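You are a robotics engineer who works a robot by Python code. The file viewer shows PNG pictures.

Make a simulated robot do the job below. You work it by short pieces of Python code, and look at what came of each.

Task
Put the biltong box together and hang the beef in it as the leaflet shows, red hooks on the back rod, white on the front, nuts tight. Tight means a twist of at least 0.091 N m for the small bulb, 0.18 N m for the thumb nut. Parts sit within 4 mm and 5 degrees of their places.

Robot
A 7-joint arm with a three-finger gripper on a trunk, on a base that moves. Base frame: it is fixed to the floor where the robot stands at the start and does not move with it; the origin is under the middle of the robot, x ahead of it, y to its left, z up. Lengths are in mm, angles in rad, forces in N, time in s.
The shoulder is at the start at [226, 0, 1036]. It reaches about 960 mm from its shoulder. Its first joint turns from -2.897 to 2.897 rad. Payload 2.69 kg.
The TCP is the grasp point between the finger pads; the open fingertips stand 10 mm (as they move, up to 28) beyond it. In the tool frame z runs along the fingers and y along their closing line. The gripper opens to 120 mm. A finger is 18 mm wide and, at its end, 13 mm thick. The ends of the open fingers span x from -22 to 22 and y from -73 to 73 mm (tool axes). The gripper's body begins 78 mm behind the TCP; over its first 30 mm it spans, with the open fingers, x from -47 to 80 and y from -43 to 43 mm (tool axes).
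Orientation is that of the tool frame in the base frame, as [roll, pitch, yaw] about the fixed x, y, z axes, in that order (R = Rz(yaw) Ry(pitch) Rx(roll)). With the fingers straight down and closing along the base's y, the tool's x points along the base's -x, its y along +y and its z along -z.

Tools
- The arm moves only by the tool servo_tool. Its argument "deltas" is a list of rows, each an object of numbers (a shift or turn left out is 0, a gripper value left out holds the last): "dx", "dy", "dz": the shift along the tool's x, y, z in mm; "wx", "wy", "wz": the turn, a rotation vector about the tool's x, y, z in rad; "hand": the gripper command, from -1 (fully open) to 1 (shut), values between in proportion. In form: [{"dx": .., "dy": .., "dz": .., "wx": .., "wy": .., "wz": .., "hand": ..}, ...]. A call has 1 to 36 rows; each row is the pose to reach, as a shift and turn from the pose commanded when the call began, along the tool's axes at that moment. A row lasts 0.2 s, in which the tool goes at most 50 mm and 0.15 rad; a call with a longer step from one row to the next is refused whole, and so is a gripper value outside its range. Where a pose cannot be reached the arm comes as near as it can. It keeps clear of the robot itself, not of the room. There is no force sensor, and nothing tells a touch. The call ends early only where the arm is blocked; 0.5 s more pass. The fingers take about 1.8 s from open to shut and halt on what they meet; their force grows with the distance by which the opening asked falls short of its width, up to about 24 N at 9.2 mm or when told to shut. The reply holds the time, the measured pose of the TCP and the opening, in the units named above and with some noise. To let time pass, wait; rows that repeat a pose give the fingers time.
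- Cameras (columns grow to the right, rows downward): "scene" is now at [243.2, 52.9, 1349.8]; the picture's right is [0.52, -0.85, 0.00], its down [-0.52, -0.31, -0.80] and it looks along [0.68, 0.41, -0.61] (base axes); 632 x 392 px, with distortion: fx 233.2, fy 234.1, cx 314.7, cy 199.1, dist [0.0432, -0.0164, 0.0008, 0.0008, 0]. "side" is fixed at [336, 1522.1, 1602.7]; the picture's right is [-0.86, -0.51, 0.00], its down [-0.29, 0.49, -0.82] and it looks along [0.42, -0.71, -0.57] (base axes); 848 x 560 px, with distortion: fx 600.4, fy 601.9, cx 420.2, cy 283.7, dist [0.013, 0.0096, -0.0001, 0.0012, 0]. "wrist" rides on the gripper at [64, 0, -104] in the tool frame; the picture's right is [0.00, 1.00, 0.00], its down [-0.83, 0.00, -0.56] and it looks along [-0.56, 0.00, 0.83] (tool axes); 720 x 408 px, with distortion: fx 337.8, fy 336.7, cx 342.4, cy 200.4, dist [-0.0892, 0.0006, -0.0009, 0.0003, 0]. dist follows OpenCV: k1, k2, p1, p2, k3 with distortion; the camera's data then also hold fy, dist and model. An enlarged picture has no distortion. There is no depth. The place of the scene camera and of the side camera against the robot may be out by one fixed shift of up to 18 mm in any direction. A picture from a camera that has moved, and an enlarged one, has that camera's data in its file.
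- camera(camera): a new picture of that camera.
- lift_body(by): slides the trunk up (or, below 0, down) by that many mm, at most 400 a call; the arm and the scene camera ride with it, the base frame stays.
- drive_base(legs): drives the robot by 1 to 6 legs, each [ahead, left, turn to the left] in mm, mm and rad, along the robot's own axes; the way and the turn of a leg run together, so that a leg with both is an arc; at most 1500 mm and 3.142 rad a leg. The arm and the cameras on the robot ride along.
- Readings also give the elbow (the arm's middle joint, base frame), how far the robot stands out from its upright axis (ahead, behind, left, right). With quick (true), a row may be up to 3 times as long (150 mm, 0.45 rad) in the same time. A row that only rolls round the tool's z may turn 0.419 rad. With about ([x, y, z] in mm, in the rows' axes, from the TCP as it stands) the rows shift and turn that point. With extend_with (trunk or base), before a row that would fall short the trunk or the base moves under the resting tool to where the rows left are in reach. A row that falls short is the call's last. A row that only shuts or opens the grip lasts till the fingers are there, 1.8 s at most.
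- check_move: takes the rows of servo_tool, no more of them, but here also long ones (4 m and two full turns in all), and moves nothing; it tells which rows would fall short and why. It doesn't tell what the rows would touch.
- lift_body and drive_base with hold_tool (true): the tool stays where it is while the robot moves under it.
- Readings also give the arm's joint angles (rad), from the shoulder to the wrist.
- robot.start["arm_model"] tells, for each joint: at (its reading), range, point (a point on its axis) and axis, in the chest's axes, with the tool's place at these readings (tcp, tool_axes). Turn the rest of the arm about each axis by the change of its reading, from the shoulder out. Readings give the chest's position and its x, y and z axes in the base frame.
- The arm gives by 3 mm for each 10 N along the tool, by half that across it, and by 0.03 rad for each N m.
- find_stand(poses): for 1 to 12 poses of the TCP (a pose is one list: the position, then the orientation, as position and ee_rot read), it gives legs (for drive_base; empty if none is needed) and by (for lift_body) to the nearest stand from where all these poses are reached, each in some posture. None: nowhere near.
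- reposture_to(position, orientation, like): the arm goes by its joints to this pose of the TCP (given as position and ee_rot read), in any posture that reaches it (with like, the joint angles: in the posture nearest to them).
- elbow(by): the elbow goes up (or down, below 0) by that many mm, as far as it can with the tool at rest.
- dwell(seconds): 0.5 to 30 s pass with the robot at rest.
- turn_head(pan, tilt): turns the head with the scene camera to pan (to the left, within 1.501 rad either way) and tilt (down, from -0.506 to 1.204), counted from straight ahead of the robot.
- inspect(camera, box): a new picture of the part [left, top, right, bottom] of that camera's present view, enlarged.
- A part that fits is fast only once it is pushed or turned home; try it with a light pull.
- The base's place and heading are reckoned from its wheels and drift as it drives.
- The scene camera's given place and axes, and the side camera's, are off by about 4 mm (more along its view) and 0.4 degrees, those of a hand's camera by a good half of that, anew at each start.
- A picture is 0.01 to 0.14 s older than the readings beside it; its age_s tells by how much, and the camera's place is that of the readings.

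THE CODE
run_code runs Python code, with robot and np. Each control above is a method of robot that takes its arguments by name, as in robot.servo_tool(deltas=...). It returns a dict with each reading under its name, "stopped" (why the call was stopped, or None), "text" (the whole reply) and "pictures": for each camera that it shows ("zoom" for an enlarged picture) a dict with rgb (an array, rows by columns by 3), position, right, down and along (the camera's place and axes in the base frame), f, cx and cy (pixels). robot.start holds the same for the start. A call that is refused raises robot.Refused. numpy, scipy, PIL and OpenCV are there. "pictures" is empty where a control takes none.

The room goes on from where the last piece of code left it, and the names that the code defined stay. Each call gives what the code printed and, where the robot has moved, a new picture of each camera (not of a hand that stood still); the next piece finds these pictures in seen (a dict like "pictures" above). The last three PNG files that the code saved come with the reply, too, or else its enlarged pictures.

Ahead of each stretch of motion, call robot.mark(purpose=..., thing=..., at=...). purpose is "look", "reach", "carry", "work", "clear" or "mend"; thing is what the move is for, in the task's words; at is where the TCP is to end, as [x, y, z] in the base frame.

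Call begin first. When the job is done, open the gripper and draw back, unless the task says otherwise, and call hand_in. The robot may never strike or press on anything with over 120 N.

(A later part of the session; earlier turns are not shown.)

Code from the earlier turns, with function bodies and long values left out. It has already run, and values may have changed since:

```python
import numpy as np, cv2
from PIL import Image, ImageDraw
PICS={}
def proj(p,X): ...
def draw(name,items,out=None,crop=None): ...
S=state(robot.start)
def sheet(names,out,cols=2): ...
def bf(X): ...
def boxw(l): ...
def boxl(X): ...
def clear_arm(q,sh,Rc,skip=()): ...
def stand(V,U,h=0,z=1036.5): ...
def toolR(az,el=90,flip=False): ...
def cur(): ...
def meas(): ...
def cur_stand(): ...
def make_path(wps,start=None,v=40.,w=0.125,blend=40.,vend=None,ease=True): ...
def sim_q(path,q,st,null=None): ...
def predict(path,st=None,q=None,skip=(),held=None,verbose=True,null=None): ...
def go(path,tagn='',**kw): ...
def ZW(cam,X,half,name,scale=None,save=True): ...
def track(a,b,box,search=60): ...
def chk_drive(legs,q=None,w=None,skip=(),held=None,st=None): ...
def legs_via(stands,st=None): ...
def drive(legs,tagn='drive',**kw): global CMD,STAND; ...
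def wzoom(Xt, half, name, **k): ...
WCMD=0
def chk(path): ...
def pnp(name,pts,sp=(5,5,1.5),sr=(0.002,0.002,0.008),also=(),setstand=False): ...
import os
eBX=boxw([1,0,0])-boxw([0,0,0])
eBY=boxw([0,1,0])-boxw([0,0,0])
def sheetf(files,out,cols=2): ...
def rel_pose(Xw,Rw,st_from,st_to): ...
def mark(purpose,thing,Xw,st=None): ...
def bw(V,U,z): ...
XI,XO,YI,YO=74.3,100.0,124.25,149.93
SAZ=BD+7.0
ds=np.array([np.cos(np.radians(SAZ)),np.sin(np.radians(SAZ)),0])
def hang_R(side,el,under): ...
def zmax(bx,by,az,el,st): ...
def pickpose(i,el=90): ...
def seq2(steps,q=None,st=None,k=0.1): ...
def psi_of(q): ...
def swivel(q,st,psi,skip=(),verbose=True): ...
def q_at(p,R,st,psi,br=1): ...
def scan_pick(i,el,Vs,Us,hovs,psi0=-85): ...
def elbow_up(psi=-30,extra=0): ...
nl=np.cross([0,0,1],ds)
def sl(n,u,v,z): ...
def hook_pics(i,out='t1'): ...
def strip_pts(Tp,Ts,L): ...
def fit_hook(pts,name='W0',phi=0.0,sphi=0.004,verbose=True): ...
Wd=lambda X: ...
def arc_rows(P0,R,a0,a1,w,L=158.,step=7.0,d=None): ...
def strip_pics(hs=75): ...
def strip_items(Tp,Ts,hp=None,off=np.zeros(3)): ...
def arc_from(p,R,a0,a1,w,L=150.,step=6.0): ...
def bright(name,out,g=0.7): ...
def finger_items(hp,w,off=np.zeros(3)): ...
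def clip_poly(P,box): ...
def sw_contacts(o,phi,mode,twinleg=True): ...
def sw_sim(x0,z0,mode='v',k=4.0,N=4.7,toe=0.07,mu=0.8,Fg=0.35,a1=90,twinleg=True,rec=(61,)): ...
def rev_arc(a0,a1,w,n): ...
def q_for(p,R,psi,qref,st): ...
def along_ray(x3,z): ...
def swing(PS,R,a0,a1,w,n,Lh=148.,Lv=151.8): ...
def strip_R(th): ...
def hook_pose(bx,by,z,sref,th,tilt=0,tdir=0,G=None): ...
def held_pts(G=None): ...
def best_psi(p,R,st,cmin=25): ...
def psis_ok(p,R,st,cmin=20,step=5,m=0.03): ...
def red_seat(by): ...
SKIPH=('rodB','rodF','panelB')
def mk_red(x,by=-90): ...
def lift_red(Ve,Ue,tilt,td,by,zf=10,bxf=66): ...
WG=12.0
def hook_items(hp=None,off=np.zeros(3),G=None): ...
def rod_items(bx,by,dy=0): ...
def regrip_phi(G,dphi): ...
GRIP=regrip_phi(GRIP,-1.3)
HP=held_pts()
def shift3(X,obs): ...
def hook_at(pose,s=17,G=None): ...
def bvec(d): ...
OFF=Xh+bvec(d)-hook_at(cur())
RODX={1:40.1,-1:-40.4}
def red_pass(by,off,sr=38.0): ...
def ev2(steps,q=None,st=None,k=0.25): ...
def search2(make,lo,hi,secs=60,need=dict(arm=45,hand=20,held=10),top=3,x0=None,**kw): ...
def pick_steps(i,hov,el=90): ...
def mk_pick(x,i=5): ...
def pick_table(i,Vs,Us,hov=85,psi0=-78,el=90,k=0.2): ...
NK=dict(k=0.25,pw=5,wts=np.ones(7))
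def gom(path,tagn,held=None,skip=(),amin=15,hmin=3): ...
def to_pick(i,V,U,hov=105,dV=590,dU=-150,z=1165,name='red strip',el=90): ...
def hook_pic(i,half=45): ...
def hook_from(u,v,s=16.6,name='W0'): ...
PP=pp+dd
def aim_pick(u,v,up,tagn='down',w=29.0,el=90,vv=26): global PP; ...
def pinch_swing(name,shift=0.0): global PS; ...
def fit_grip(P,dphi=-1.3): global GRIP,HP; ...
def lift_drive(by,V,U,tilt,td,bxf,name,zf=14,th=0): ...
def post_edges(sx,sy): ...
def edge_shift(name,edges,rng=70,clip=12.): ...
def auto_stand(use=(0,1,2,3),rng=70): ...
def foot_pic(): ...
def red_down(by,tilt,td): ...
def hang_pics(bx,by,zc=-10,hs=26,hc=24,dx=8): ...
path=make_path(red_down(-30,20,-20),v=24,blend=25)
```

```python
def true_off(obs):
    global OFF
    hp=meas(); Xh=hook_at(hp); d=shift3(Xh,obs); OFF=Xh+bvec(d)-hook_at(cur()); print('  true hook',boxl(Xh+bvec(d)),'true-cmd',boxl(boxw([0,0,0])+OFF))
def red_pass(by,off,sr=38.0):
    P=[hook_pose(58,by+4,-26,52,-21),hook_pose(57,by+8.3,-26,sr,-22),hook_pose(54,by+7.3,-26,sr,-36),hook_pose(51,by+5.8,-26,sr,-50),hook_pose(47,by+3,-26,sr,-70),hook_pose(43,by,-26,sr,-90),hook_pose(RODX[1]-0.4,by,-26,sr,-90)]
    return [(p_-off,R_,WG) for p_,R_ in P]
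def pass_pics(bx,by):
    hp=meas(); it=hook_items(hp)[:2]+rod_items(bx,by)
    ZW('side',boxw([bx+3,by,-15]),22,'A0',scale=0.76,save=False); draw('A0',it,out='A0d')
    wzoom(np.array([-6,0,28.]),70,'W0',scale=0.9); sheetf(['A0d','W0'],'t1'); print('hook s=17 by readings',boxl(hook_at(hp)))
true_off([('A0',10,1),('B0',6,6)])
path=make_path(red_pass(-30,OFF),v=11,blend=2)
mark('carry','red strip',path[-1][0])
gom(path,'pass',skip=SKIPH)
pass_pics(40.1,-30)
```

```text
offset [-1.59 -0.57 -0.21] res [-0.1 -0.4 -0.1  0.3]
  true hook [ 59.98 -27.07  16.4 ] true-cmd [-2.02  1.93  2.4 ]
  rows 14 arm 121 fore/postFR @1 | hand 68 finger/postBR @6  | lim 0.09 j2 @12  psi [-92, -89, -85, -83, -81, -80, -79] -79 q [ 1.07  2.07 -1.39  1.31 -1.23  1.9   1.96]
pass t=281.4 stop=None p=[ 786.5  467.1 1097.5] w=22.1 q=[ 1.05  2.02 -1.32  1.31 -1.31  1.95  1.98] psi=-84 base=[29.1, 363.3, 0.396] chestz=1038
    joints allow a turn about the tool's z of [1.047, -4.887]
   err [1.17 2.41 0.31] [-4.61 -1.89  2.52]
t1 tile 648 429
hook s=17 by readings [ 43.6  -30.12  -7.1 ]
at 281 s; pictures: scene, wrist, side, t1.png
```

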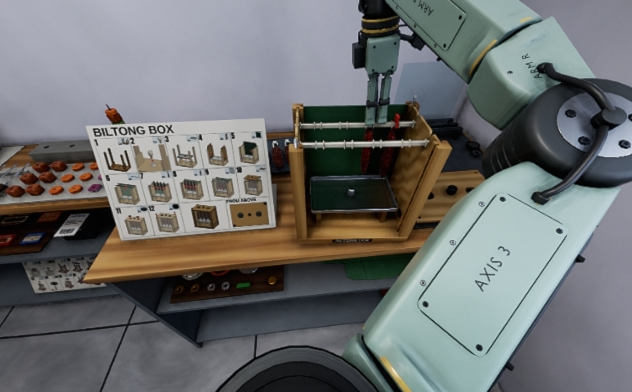

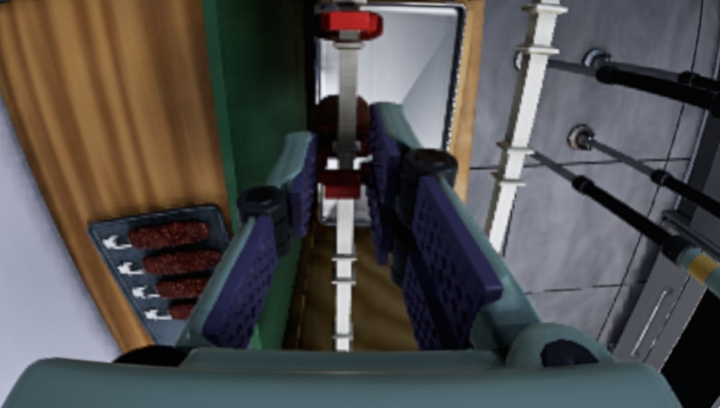

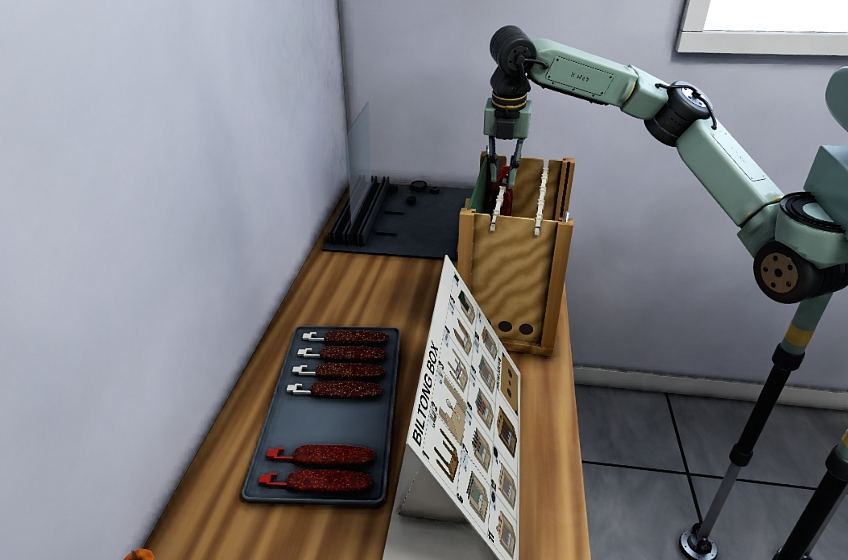

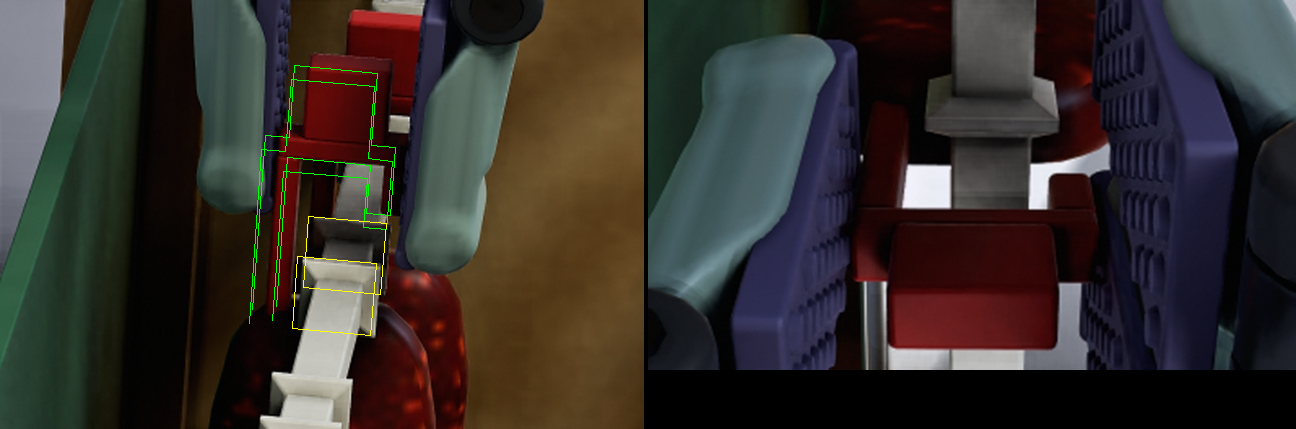

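```python
def seat(dbx,dby,down,name,bx,by):
    p,R=cur(); p1_=p+dbx*eBX+dby*eBY+[0,0,-5]; p2_=p1_+[0,0,5-down]
    mark('carry',name,p2_); go([(p1_,R,WG),(0.5*(p1_+p2_),R,WG),(p2_,R,WG)],'seat')
    ZW('side',boxw([bx+3,by,-22]),22,'A0',scale=0.5,save=False)
    mark('clear',name,p2_); go([(p2_,R,30.0)],'open')
    ZW('side',boxw([bx+3,by,-22]),22,'A1',scale=0.5,save=False); wzoom(np.array([-6,0,24.]),70,'W0',scale=0.6,save=False); sheet(['A0','A1','W0'],'t1',cols=3)
seat(-1.2,0.6,17.5,'red strip',40.1,-30)
```

```text
seat t=282.5 stop=None p=[ 784.1  465.7 1082.3] w=22.1 q=[ 1.07  2.   -1.33  1.36 -1.31  1.93  2.  ] psi=-84 base=[29.1, 363.3, 0.396] chestz=1038
    joints allow a turn about the tool's z of [1.047, -4.887]
   err [0.1  0.83 2.61] [-4.61 -1.89  0.52]
open t=283.0 stop=None p=[ 784.5  465.9 1080.7] w=29.3 q=[ 1.07  2.   -1.33  1.36 -1.31  1.93  2.  ] psi=-84 base=[29.1, 363.3, 0.396] chestz=1038
    joints allow a turn about the tool's z of [1.047, -4.887]
   err [0.5  1.03 1.01] [-4.61 -1.89  0.52]
t1 tile 432 282
at 283 s; pictures: scene, wrist, side, t1.png
```

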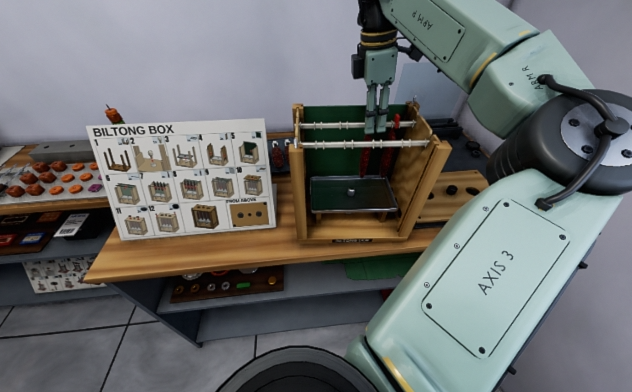

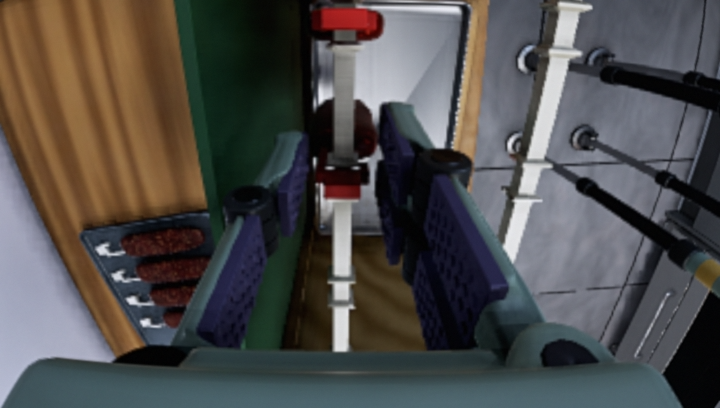

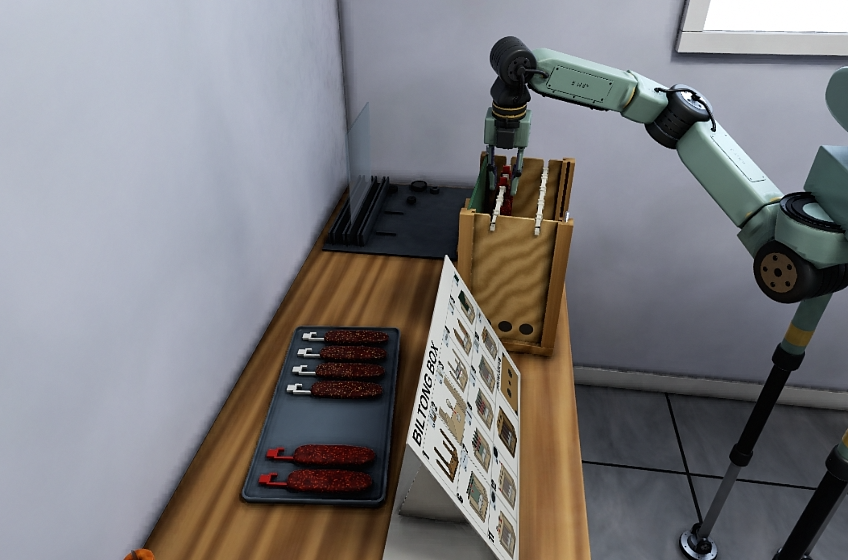

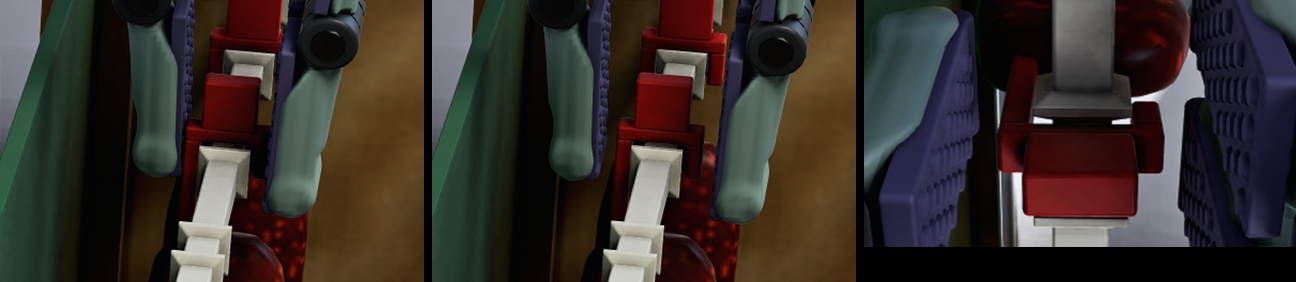

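```python
def to_pick(i,V,U,dV=600,dU=-150,z=1170,name='red strip',elp=83):
    st0=cur_stand(); p,R=cur(); stp=stand(V,U,0,st0[0][2]); pp,Rk=pickpose(i)
    pre=rel_pose(bw(V+dV,U+dU,z),toolR(SAZ,elp),st0,stp)
    path=make_path([(p+[0,0,45],R,30),(*pre,30)],v=35,blend=25)
    mark('clear',name,pre[0])
    if not gom(path,'out',skip=SKIPH+('panelR','panelL')): return False
    L=legs_via([(V,U)]); chk_drive(L)
    if chk_drive.res<20: print('NOT DRIVEN'); return False
    mark('reach',name,pp)
    return not drive(L).get('stopped')
def hover(i,dd=np.zeros(3),name='red strip',cmin=24,el=90):
    pp,Rk=pickpose(i,el)
    for hov in range(60,220,5):
        path=make_path([(pp+dd+[0,0,hov],Rk,29.0)],v=40); o=sim_q(path,S['q'],cur_stand(),NK); q=o[-1][0]
        qq=q_for(path[-1][0],Rk,np.degrees(psi_of(q))-4,q,cur_stand())
        if qq is not None and clear_arm(qq,*cur_stand(),())[0]>=cmin: break
    print('  hover',hov); mark('reach',name,pp+dd)
    if not gom(path,'hover',amin=20): return False
    print('  ',clear_arm(S['q'],*cur_stand(),())); elbow_up(-30); hook_pic(i); return True
if to_pick(6,603,795): hover(6)
```

```text
rows 17 arm 122 elbow/postFR @13 | hand 78 finger/postBR @0  | lim 0.04 j6 @1  psi [-83, -83, -83, -85, -86, -87, -89, -90, -90] -90 q [ 0.7   2.08 -1.34  0.75 -1.36  1.96  0.05]
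out t=286.9 stop=None p=[ 848.9  546.8 1170.2] w=29.7 q=[ 0.68  2.06 -1.28  0.75 -1.42  1.99  0.06] psi=-94 base=[29.1, 363.3, 0.396] chestz=1038
    joints allow a turn about the tool's z of [2.967, -2.967]
   err [-0.03  1.5   0.2 ] [-3.08  4.2  -1.91]
  drive: arm 46 elbow/studFL @3 | hand 74 finger/panelB @0  | base 42 end shoulder [603. 795.] 0.0
drive t=291.2 stop=None p=[ 865.1 1065.4 1170.4] w=29.7 q=[ 0.68  2.06 -1.28  0.75 -1.42  1.99  0.06] psi=-94 base=[45.0, 877.9, 0.4] chestz=1038
   shoulder [ 600.38  800.77 1038.3 ] heading 0.2
  hover 125
  rows 8 arm 34 fore/leaf5 @7 | hand 61 hand/wallB @7  | lim 0.04 j6 @0  psi [-93, -92, -91, -90, -89, -88, -88, -87] -87 q [ 0.78  1.77 -1.51  1.06 -1.42  1.72  0.17]
hover t=293.3 stop=None p=[ 890.4 1069.9  939.6] w=29.7 q=[ 0.77  1.73 -1.44  1.04 -1.49  1.77  0.17] psi=-92 base=[45.0, 878.2, 0.4] chestz=1038
    joints allow a turn about the tool's z of [2.793, -3.142]
   err [0.27 0.88 1.6 ] [ 1.75  2.15 -0.63]
   (np.float64(22.21664270922882), 'fore/leaf5')
  elbow: psi -92 -> -43  dz 112 clr 22 fore/leaf5 [ 0.65  2.14 -2.24  1.04 -0.74  1.39 -0.01]
elbow t=294.8 stop=None p=[ 890.2 1070.   939.7] w=29.7 q=[ 0.68  2.11 -2.16  1.04 -0.8   1.42  0.02] psi=-47 base=[44.9, 878.2, 0.4] chestz=1037
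   arm clearance (np.float64(107.76586122507413), 'wrist/wallB')
at 295 s; pictures: scene, wrist, side, W0.png
```

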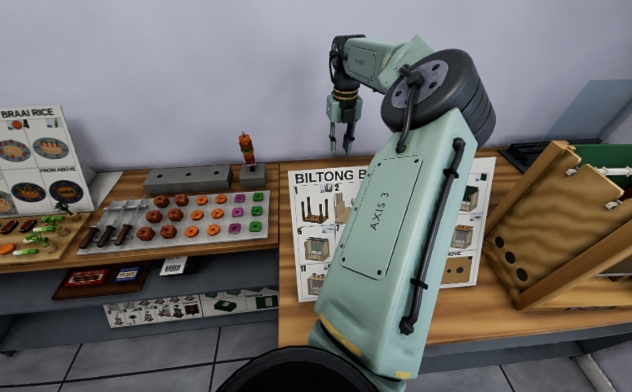

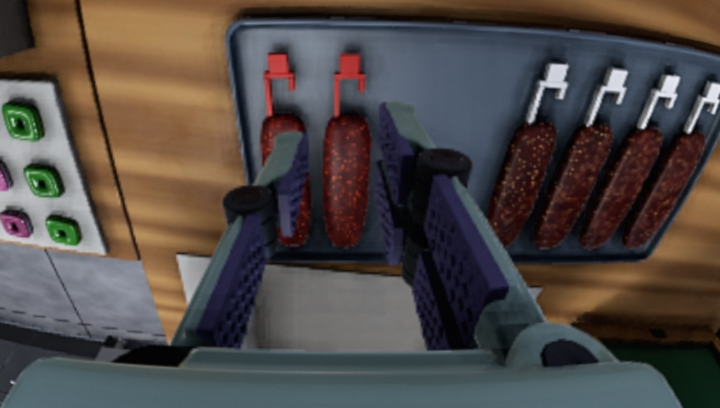

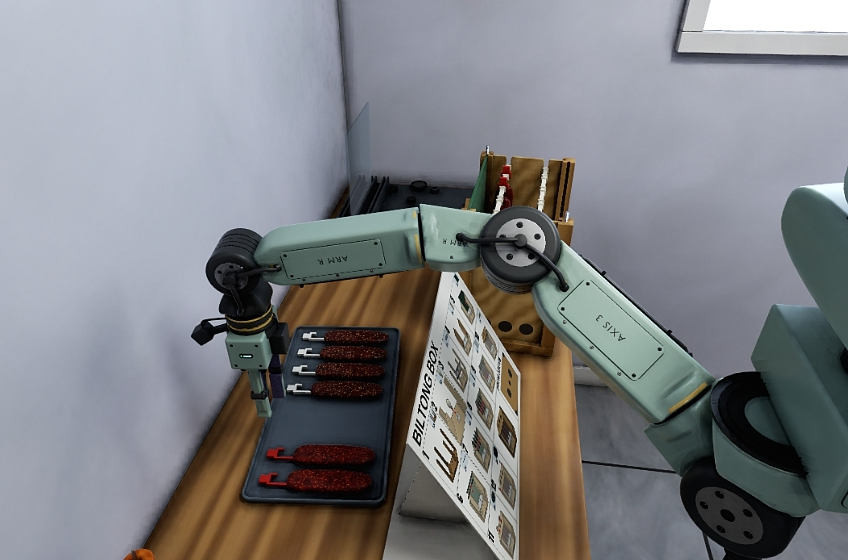

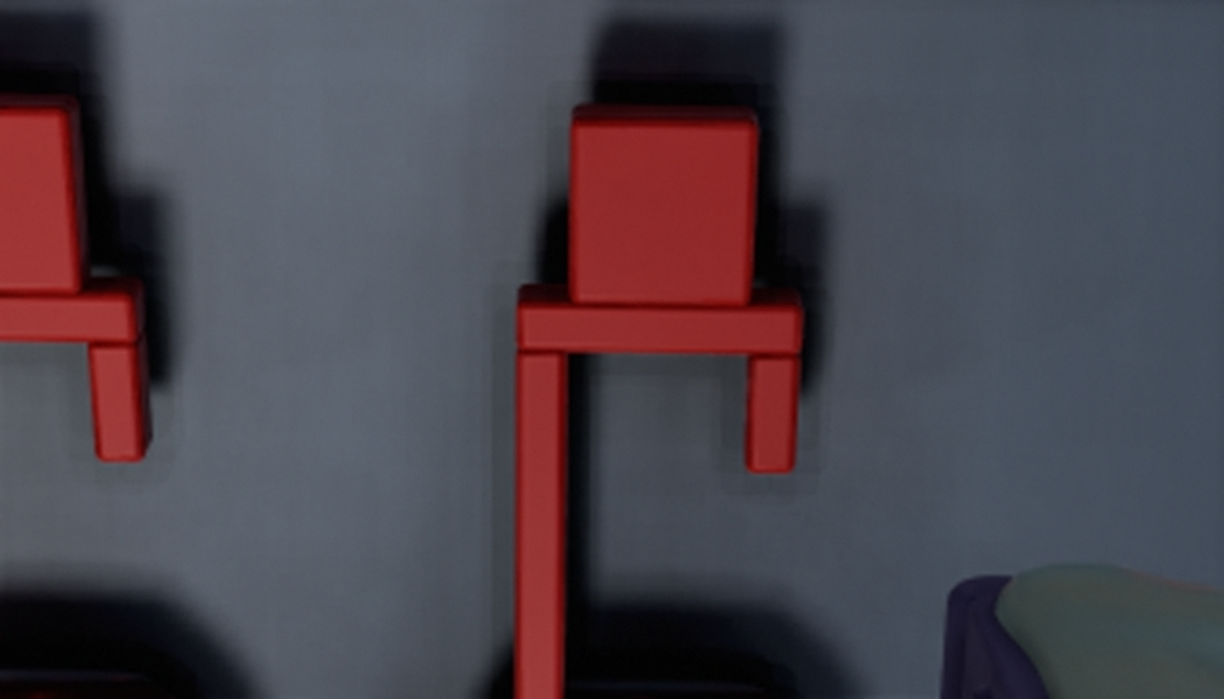

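```python
def near(i,u,v,name,up=22,el=90):
    path=aim_pick(u,v,up,vv=30,el=el); mark('reach',name,PP)
    predict(path,skip=('bench',),null=dict(NK,k=0.14))
    if predict.res['arm']<20 or not chk(path): print('NOT RUN'); return False
    go(path,'down'); q=q_for(PP,path[-1][1],np.degrees(psi_of(S['q']))-3,S['q'],cur_stand()); c=clear_arm(q,*cur_stand(),()); print('  now',clear_arm(S['q'],*cur_stand(),()),'at the pinch',c)
    if c[0]<18: elbow_up(-35)
    hook_pic(i,65); return True
near(6,659,354,'red strip')
```

```text
to go: along -2.8 across -4.1 down 125.1
  rows 5 arm 41 fore/leaf5 @4 | hand 61 hand/wallB @0  | lim 0.09 j2 @0  psi [-49, -51, -53, -55, -56] -56 q [ 0.75  1.92 -2.05  1.15 -1.04  1.31  0.12]
down t=296.1 stop=None p=[ 889.9 1063.   836.7] w=29.7 q=[ 0.76  1.92 -2.04  1.15 -1.04  1.32  0.12] psi=-57 base=[45.0, 878.2, 0.4] chestz=1038
    joints allow a turn about the tool's z of [2.967, -3.142]
   err [ 0.15 -1.07  1.8 ] [3.11 2.92 2.13]
  now (np.float64(41.0373501948859), 'fore/leaf5') at the pinch (np.float64(20.1707945287435), 'fore/leaf5')
at 296 s; pictures: scene, wrist, side, W0.png
```

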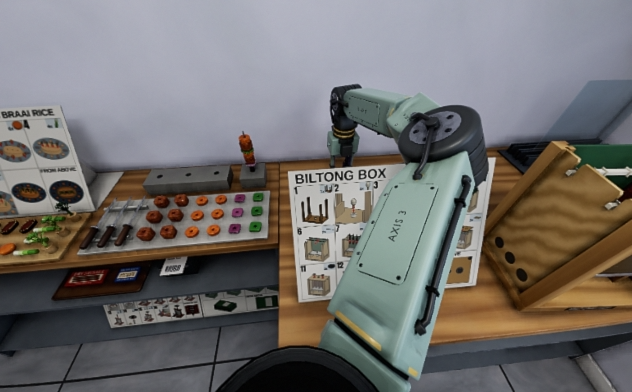

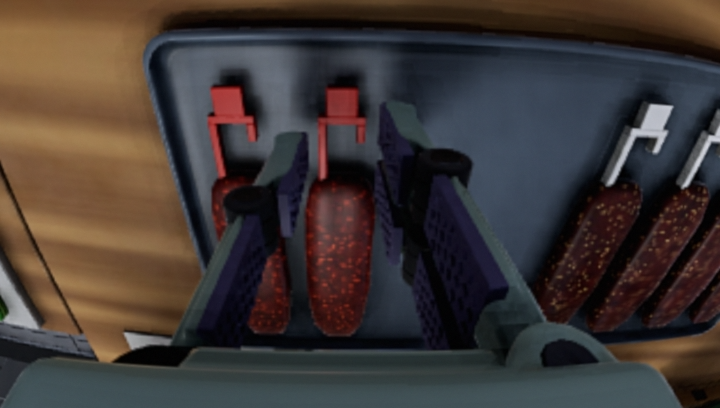

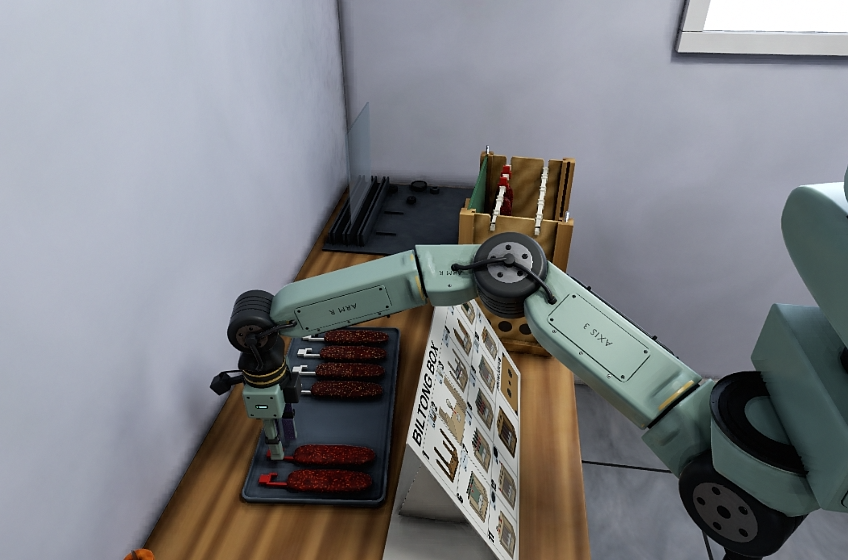

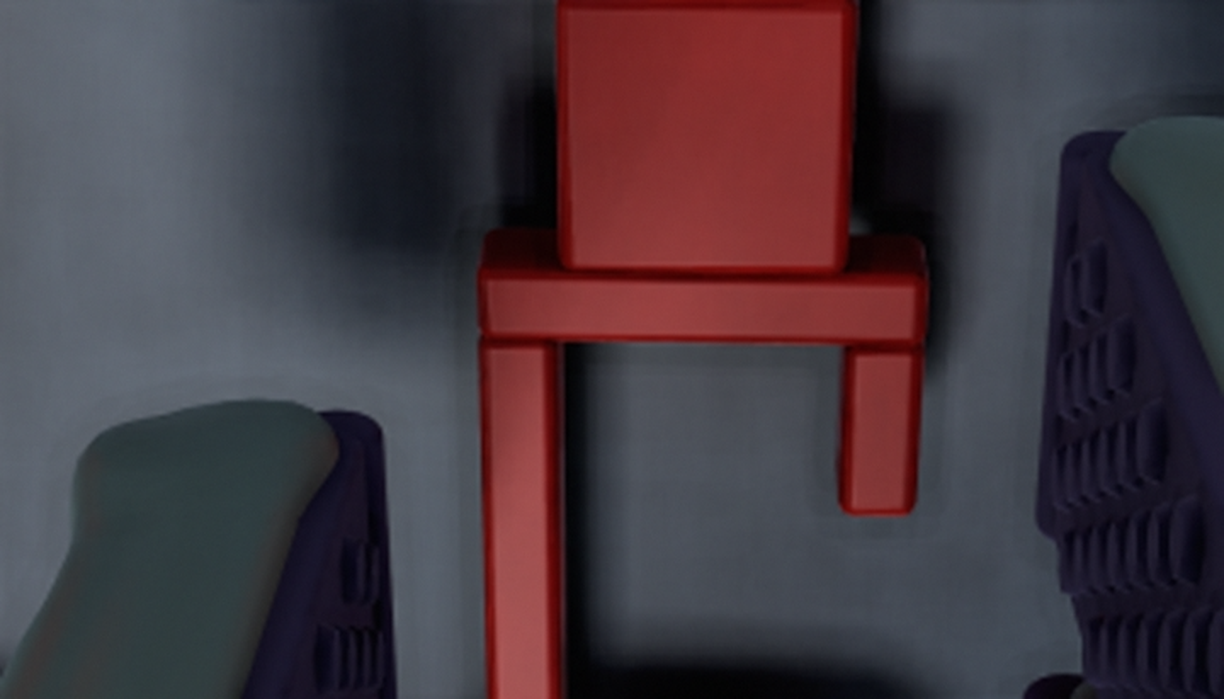

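```python
XP=4.0
def bottom(u,v,name,el=90):
    path=aim_pick(u,v,0,vv=14,el=el); mark('reach',name,PP)
    predict(path,skip=('bench',),null=dict(NK,k=0.1))
    if predict.res['arm']<15 or not chk(path): print('NOT RUN'); return False
    go(path,'down'); print('  ',clear_arm(S['q'],*cur_stand(),())); wzoom(np.array([2,0,24.]),80,'W0',scale=1.7); return True
bottom(703,344,'red strip')
```

```text
to go: along 2.3 across 0.6 down 22.1
  rows 3 arm 19 fore/leaf5 @2 | hand 61 hand/wallB @2  | lim 0.27 j2 @0  psi [-58, -59, -60] -60 q [ 0.76  1.86 -2.01  1.14 -1.12  1.31  0.15]
down t=297.1 stop=None p=[ 891.8 1066.1  813.8] w=29.7 q=[ 0.74  1.89 -2.06  1.14 -1.07  1.29  0.13] psi=-57 base=[45.0, 878.2, 0.4] chestz=1038
    joints allow a turn about the tool's z of [2.967, -3.142]
   err [0.36 0.39 1.  ] [-4.31  0.54  4.89]
   (np.float64(26.491155523140606), 'fore/leaf5')
at 297 s; pictures: scene, wrist, side, W0.png
```

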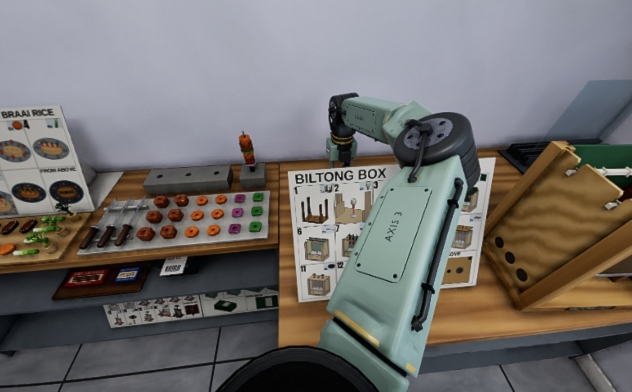

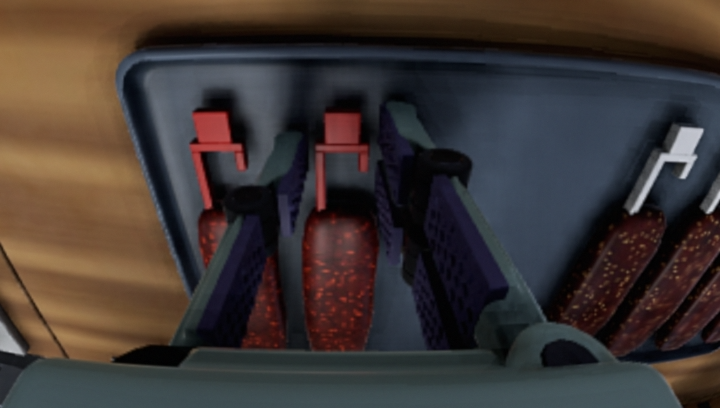

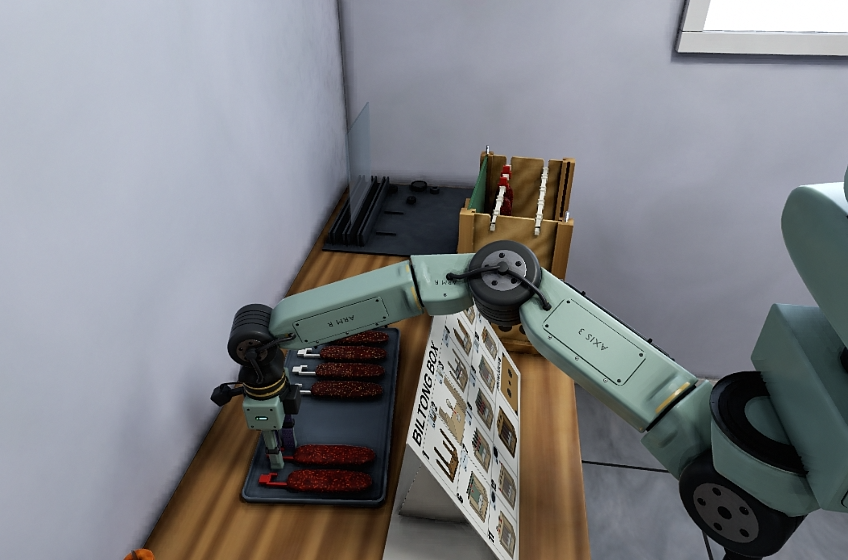

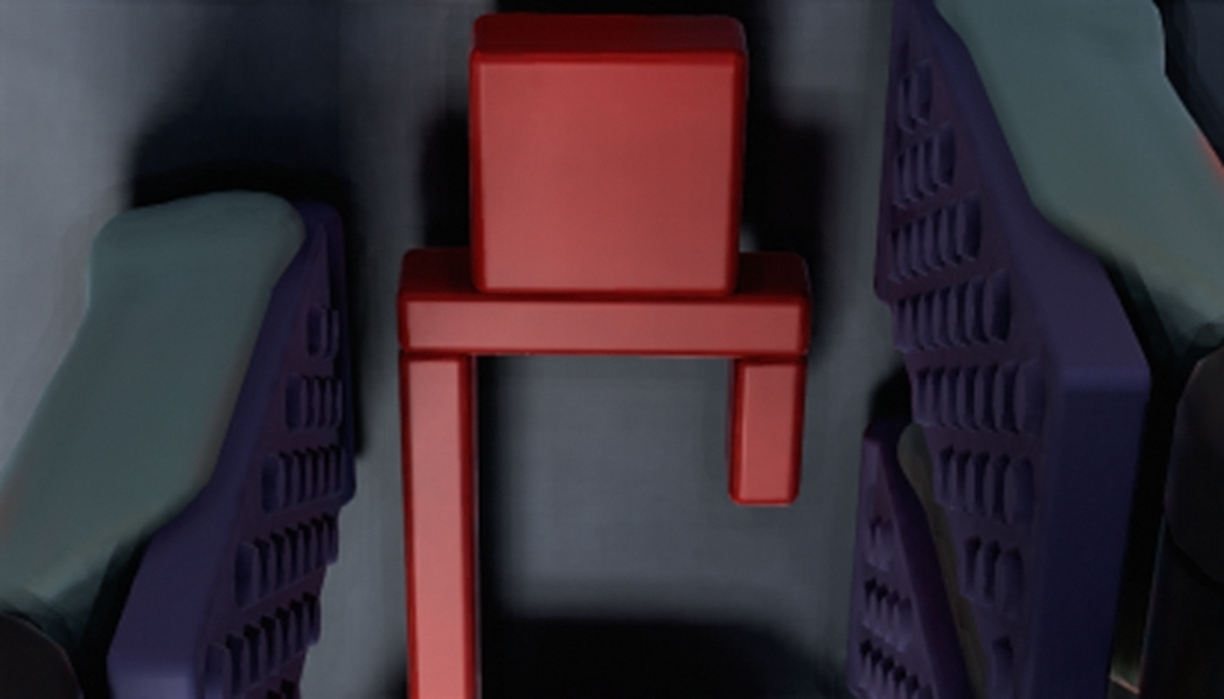

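```python
def tweak(d,name,dn=0.0):
    p,R=cur(); Wp=PICS['W0']['rgb'].copy(); tg=p+d*ds+dn*nl; mark('reach',name,tg); go([(tg,R,WCMD)],'shift')
    wzoom(np.array([2,0,24.]),80,'W0',scale=1.7,save=False); t=track(Wp,PICS['W0']['rgb'],[232,150,478,300],40); print('moved px',1.7*t[0],t[1])
tweak(-0.8,'red strip')
```

```text
shift t=297.4 stop=None p=[ 891.2 1065.   814.9] w=29.7 q=[ 0.74  1.89 -2.06  1.15 -1.07  1.29  0.13] psi=-57 base=[45.0, 878.2, 0.4] chestz=1038
    joints allow a turn about the tool's z of [2.967, -3.142]
   err [ 0.45 -0.31  2.1 ] [-3.44  1.03  5.89]
moved px [  7.18 -17.01] 0.993048906326294
at 297 s; pictures: scene, wrist, side, 963_zoom.png
```

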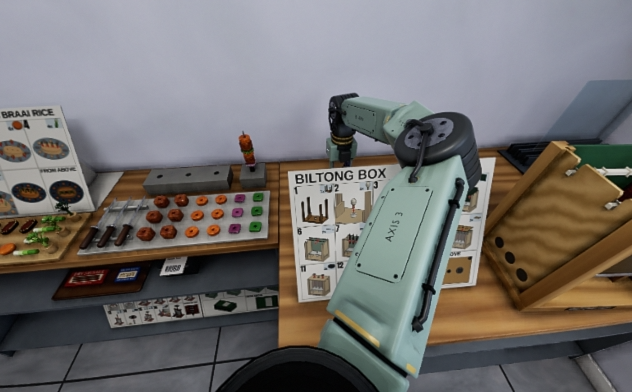

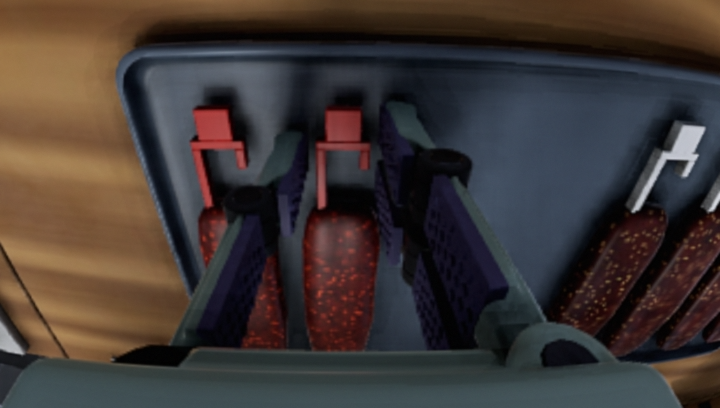

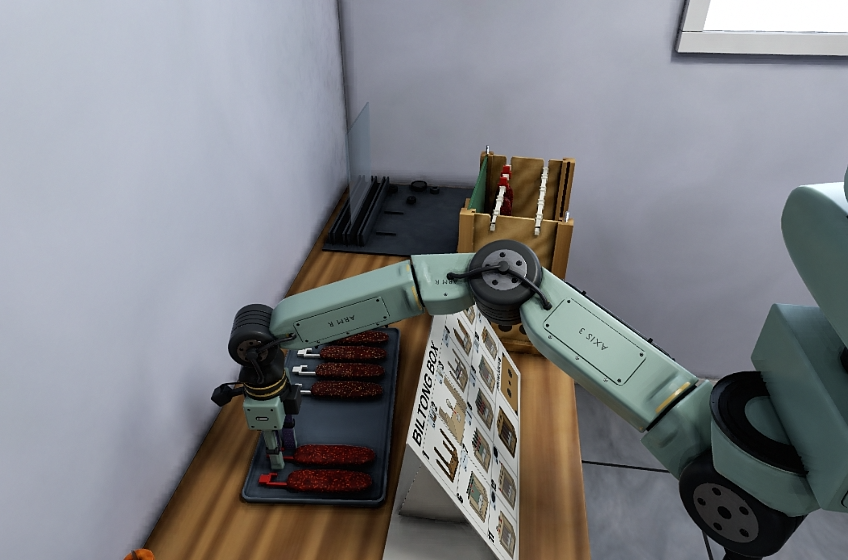

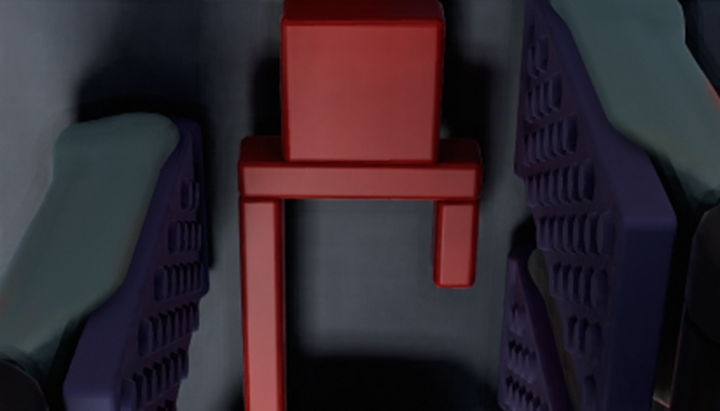

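```python
pinch_swing('red strip')
```

```text
rows 15 arm 22 fore/leaf5 @0 | hand 44 hand/leaf5 @14  | lim 0.21 j2 @11  psi [-59, -63, -66, -69, -71, -73, -75, -77] -77 q [ 1.24  1.94 -1.48  1.68 -1.2   1.62  0.35]
   [21, 28, 36, 44, 51, 59, 68, 76, 84, 93, 98, 102, 105, 107, 107]
swing t=301.3 stop=None p=[761.2 991.3 965.7] w=22.1 q=[ 1.24  1.92 -1.46  1.69 -1.21  1.64  0.36] psi=-79 base=[45.0, 878.2, 0.4] chestz=1038
    joints allow a turn about the tool's z of [1.571, -3.316]
   err [-1.09 -0.52  1.1 ] [-2.46 -0.69 -4.11]
(np.float64(106.657700643103), 'fore/leaf5')
t1 tile 644 429
at 301 s; pictures: scene, wrist, side, W0.png, t1.png
```

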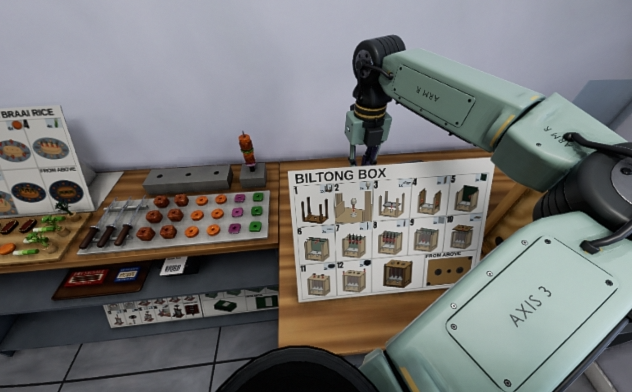

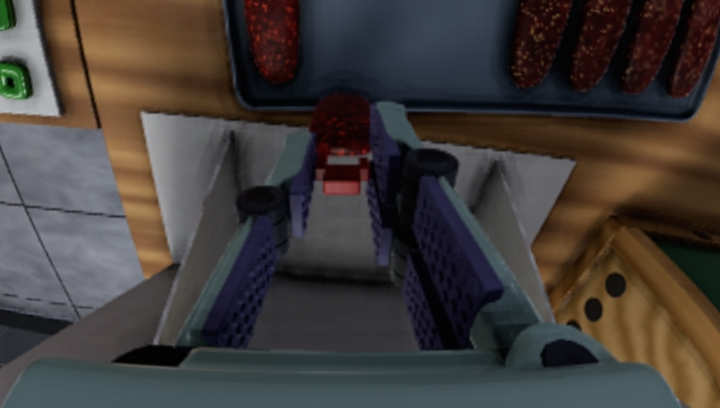

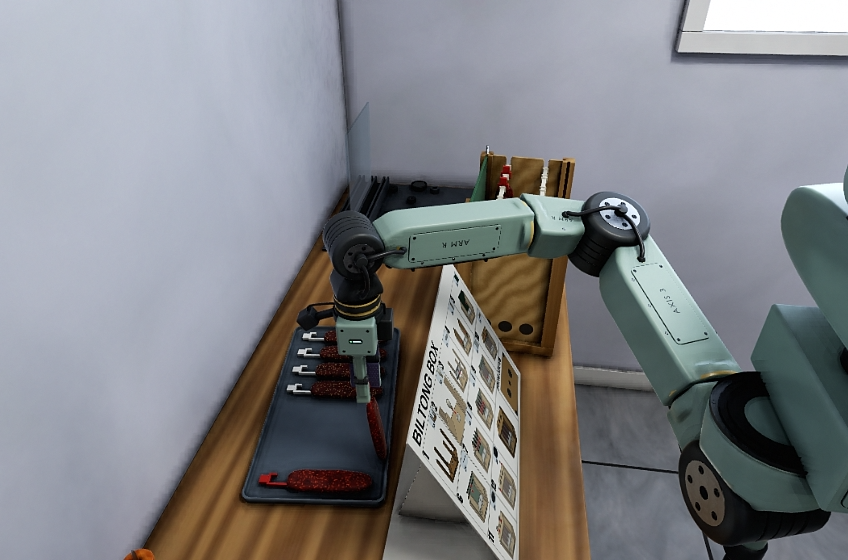

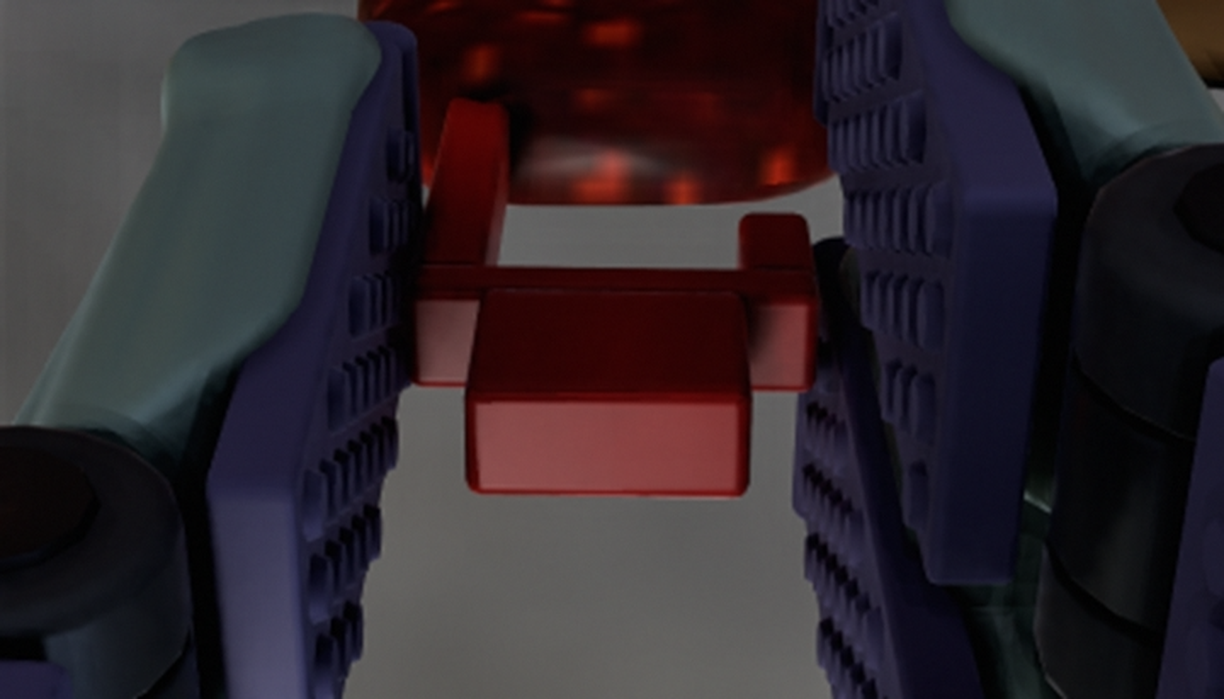

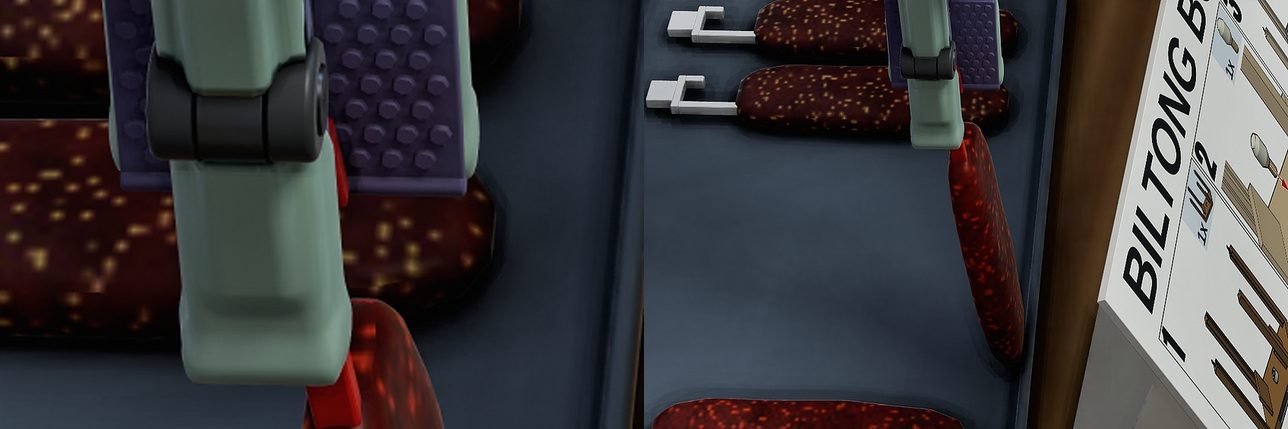

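```python
fit_grip([(466,398),(751,398),(467,494),(748,497),(817,296),(813,391),(412,387),(739,213),(808,214)])
```

```text
pivot in tool [-4.52 -0.05 19.73] yaw -1.0 phi 83.8 res 3.1
  leg end [array([-2.6, 11. , 28.4]), array([-8.1, 11. , 27.6])]
at 301 s; pictures: none, as the robot has not moved
```

```python
W_ref=PICS['W0']['rgb'].copy()
def grip_check():
    wzoom(np.array([-6,0,18.]),80,'W0',scale=1.7,save=False); t=track(W_ref,PICS['W0']['rgb'],[262,150,470,300],30); print('  hook moved in the grip, px',(1.7*t[0]).round(1),round(t[1],2))
if lift_drive(30,385,385,20,-20,68,'red strip'):
    auto_stand(); foot_pic(); grip_check()
```

```text
rows 12 arm 103 fore/leaf5 @0 | hand 44 hand/leaf5 @0 | held 23 leaf0 @0 | lim 0.00 j2 @10  psi [-80, -81, -82, -84, -86, -89] -92 q [ 1.21  2.16 -0.95  1.38 -1.34  1.85  0.46]
lift t=304.4 stop=None p=[ 764.5 1007.3 1274.9] w=22.1 q=[ 1.18  2.14 -0.92  1.36 -1.39  1.9   0.47] psi=-95 base=[44.9, 878.2, 0.4] chestz=1038
    joints allow a turn about the tool's z of [0.349, -3.491]
   err [-1.1   1.17  2.64] [-4.06 -1.08 -2.64]
  drive: arm 125 elbow/studFL @3 | hand 162 finger/postBL @6 | held 18 postBL @7 | base 66 end shoulder [385. 385.] 0.0
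drive t=308.4 stop=None p=[ 729.5  542.  1275. ] w=22.1 q=[ 1.17  2.14 -0.92  1.36 -1.39  1.89  0.47] psi=-95 base=[10.9, 411.7, 0.404] chestz=1038
   shoulder [ 386.64  383.92 1038.2 ] heading 0.5
   B0 [-2.  6.] 3.06   B1 [-1.  6.] 2.99   B2 [-1.  7.] 3.09   B3 [-2.  4.] 3.29
  pnp [0.73 0.38 0.55] [-0.52 -0.09 -0.56] res px 1.0
  stand [ 387.46  384.   1038.2 ]
  foot by readings [71.96 33.8  16.83]
  hook moved in the grip, px [-1.9 51. ] 0.62
at 308 s; pictures: scene, wrist, side, posts.png, A1d.png
```

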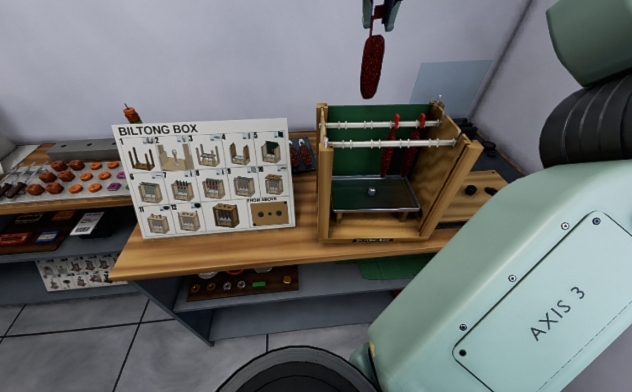

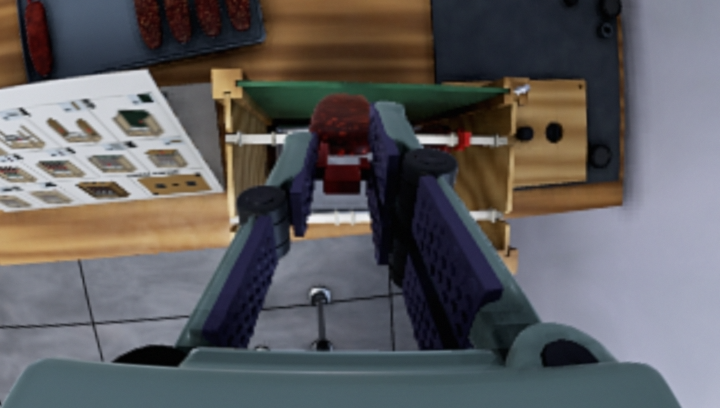

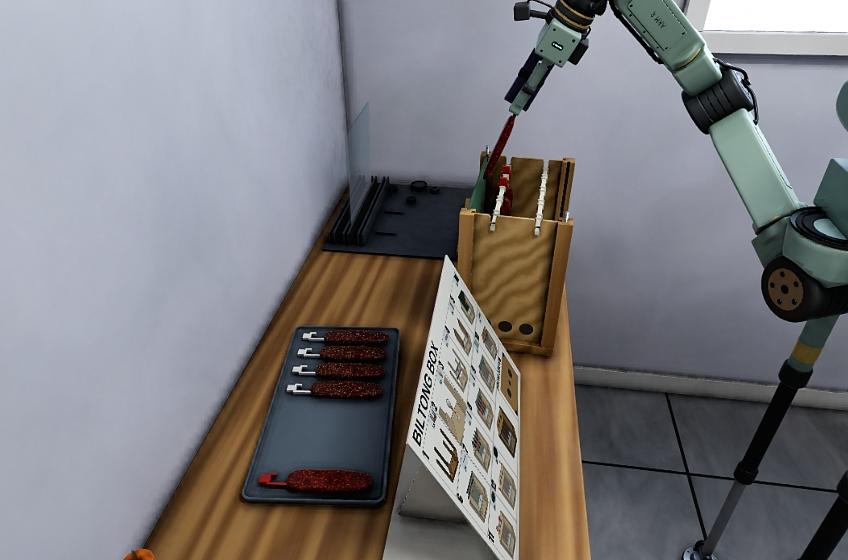

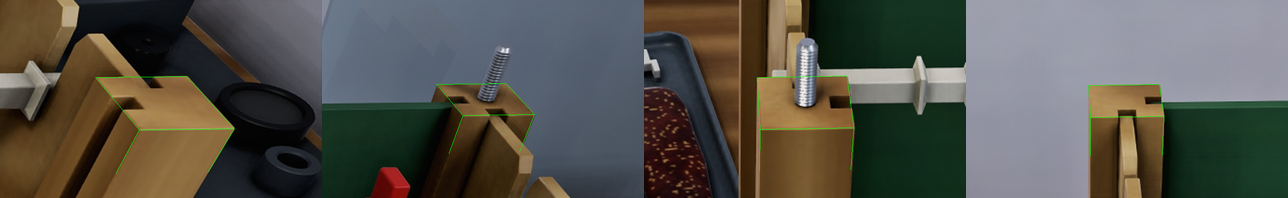

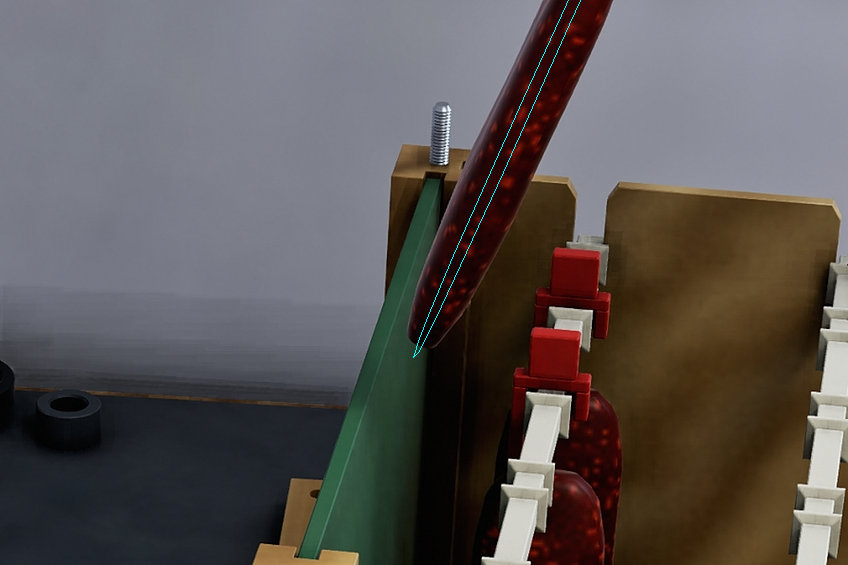

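```python
path=make_path(red_down(30,20,-20),v=24,blend=25)
mark('carry','red strip',path[-1][0])
gom(path,'down',held=HP)
hang_pics(40.1,30,0,22,20,14)
```

```text
rows 9 arm 145 elbow/postFR @8 | hand 12 finger/panelB @8 | held 6 rodB @8 | lim 0.04 j2 @0  psi [-95, -95, -95, -94, -93, -91, -90, -89, -88] -88 q [ 1.07  2.01 -1.26  1.28 -1.3   1.87  0.76]
down t=310.7 stop=None p=[ 785.2  534.4 1120.5] w=22.1 q=[ 1.05  1.97 -1.2   1.26 -1.35  1.91  0.76] psi=-93 base=[11.0, 411.5, 0.404] chestz=1038
    joints allow a turn about the tool's z of [2.269, -3.665]
   err [0.94 0.71 1.73] [4.55 1.54 3.71]
t1 tile 645 429
hook s=17 by readings [63.11 31.46 15.73]
at 311 s; pictures: scene, wrist, side, t1.png
```

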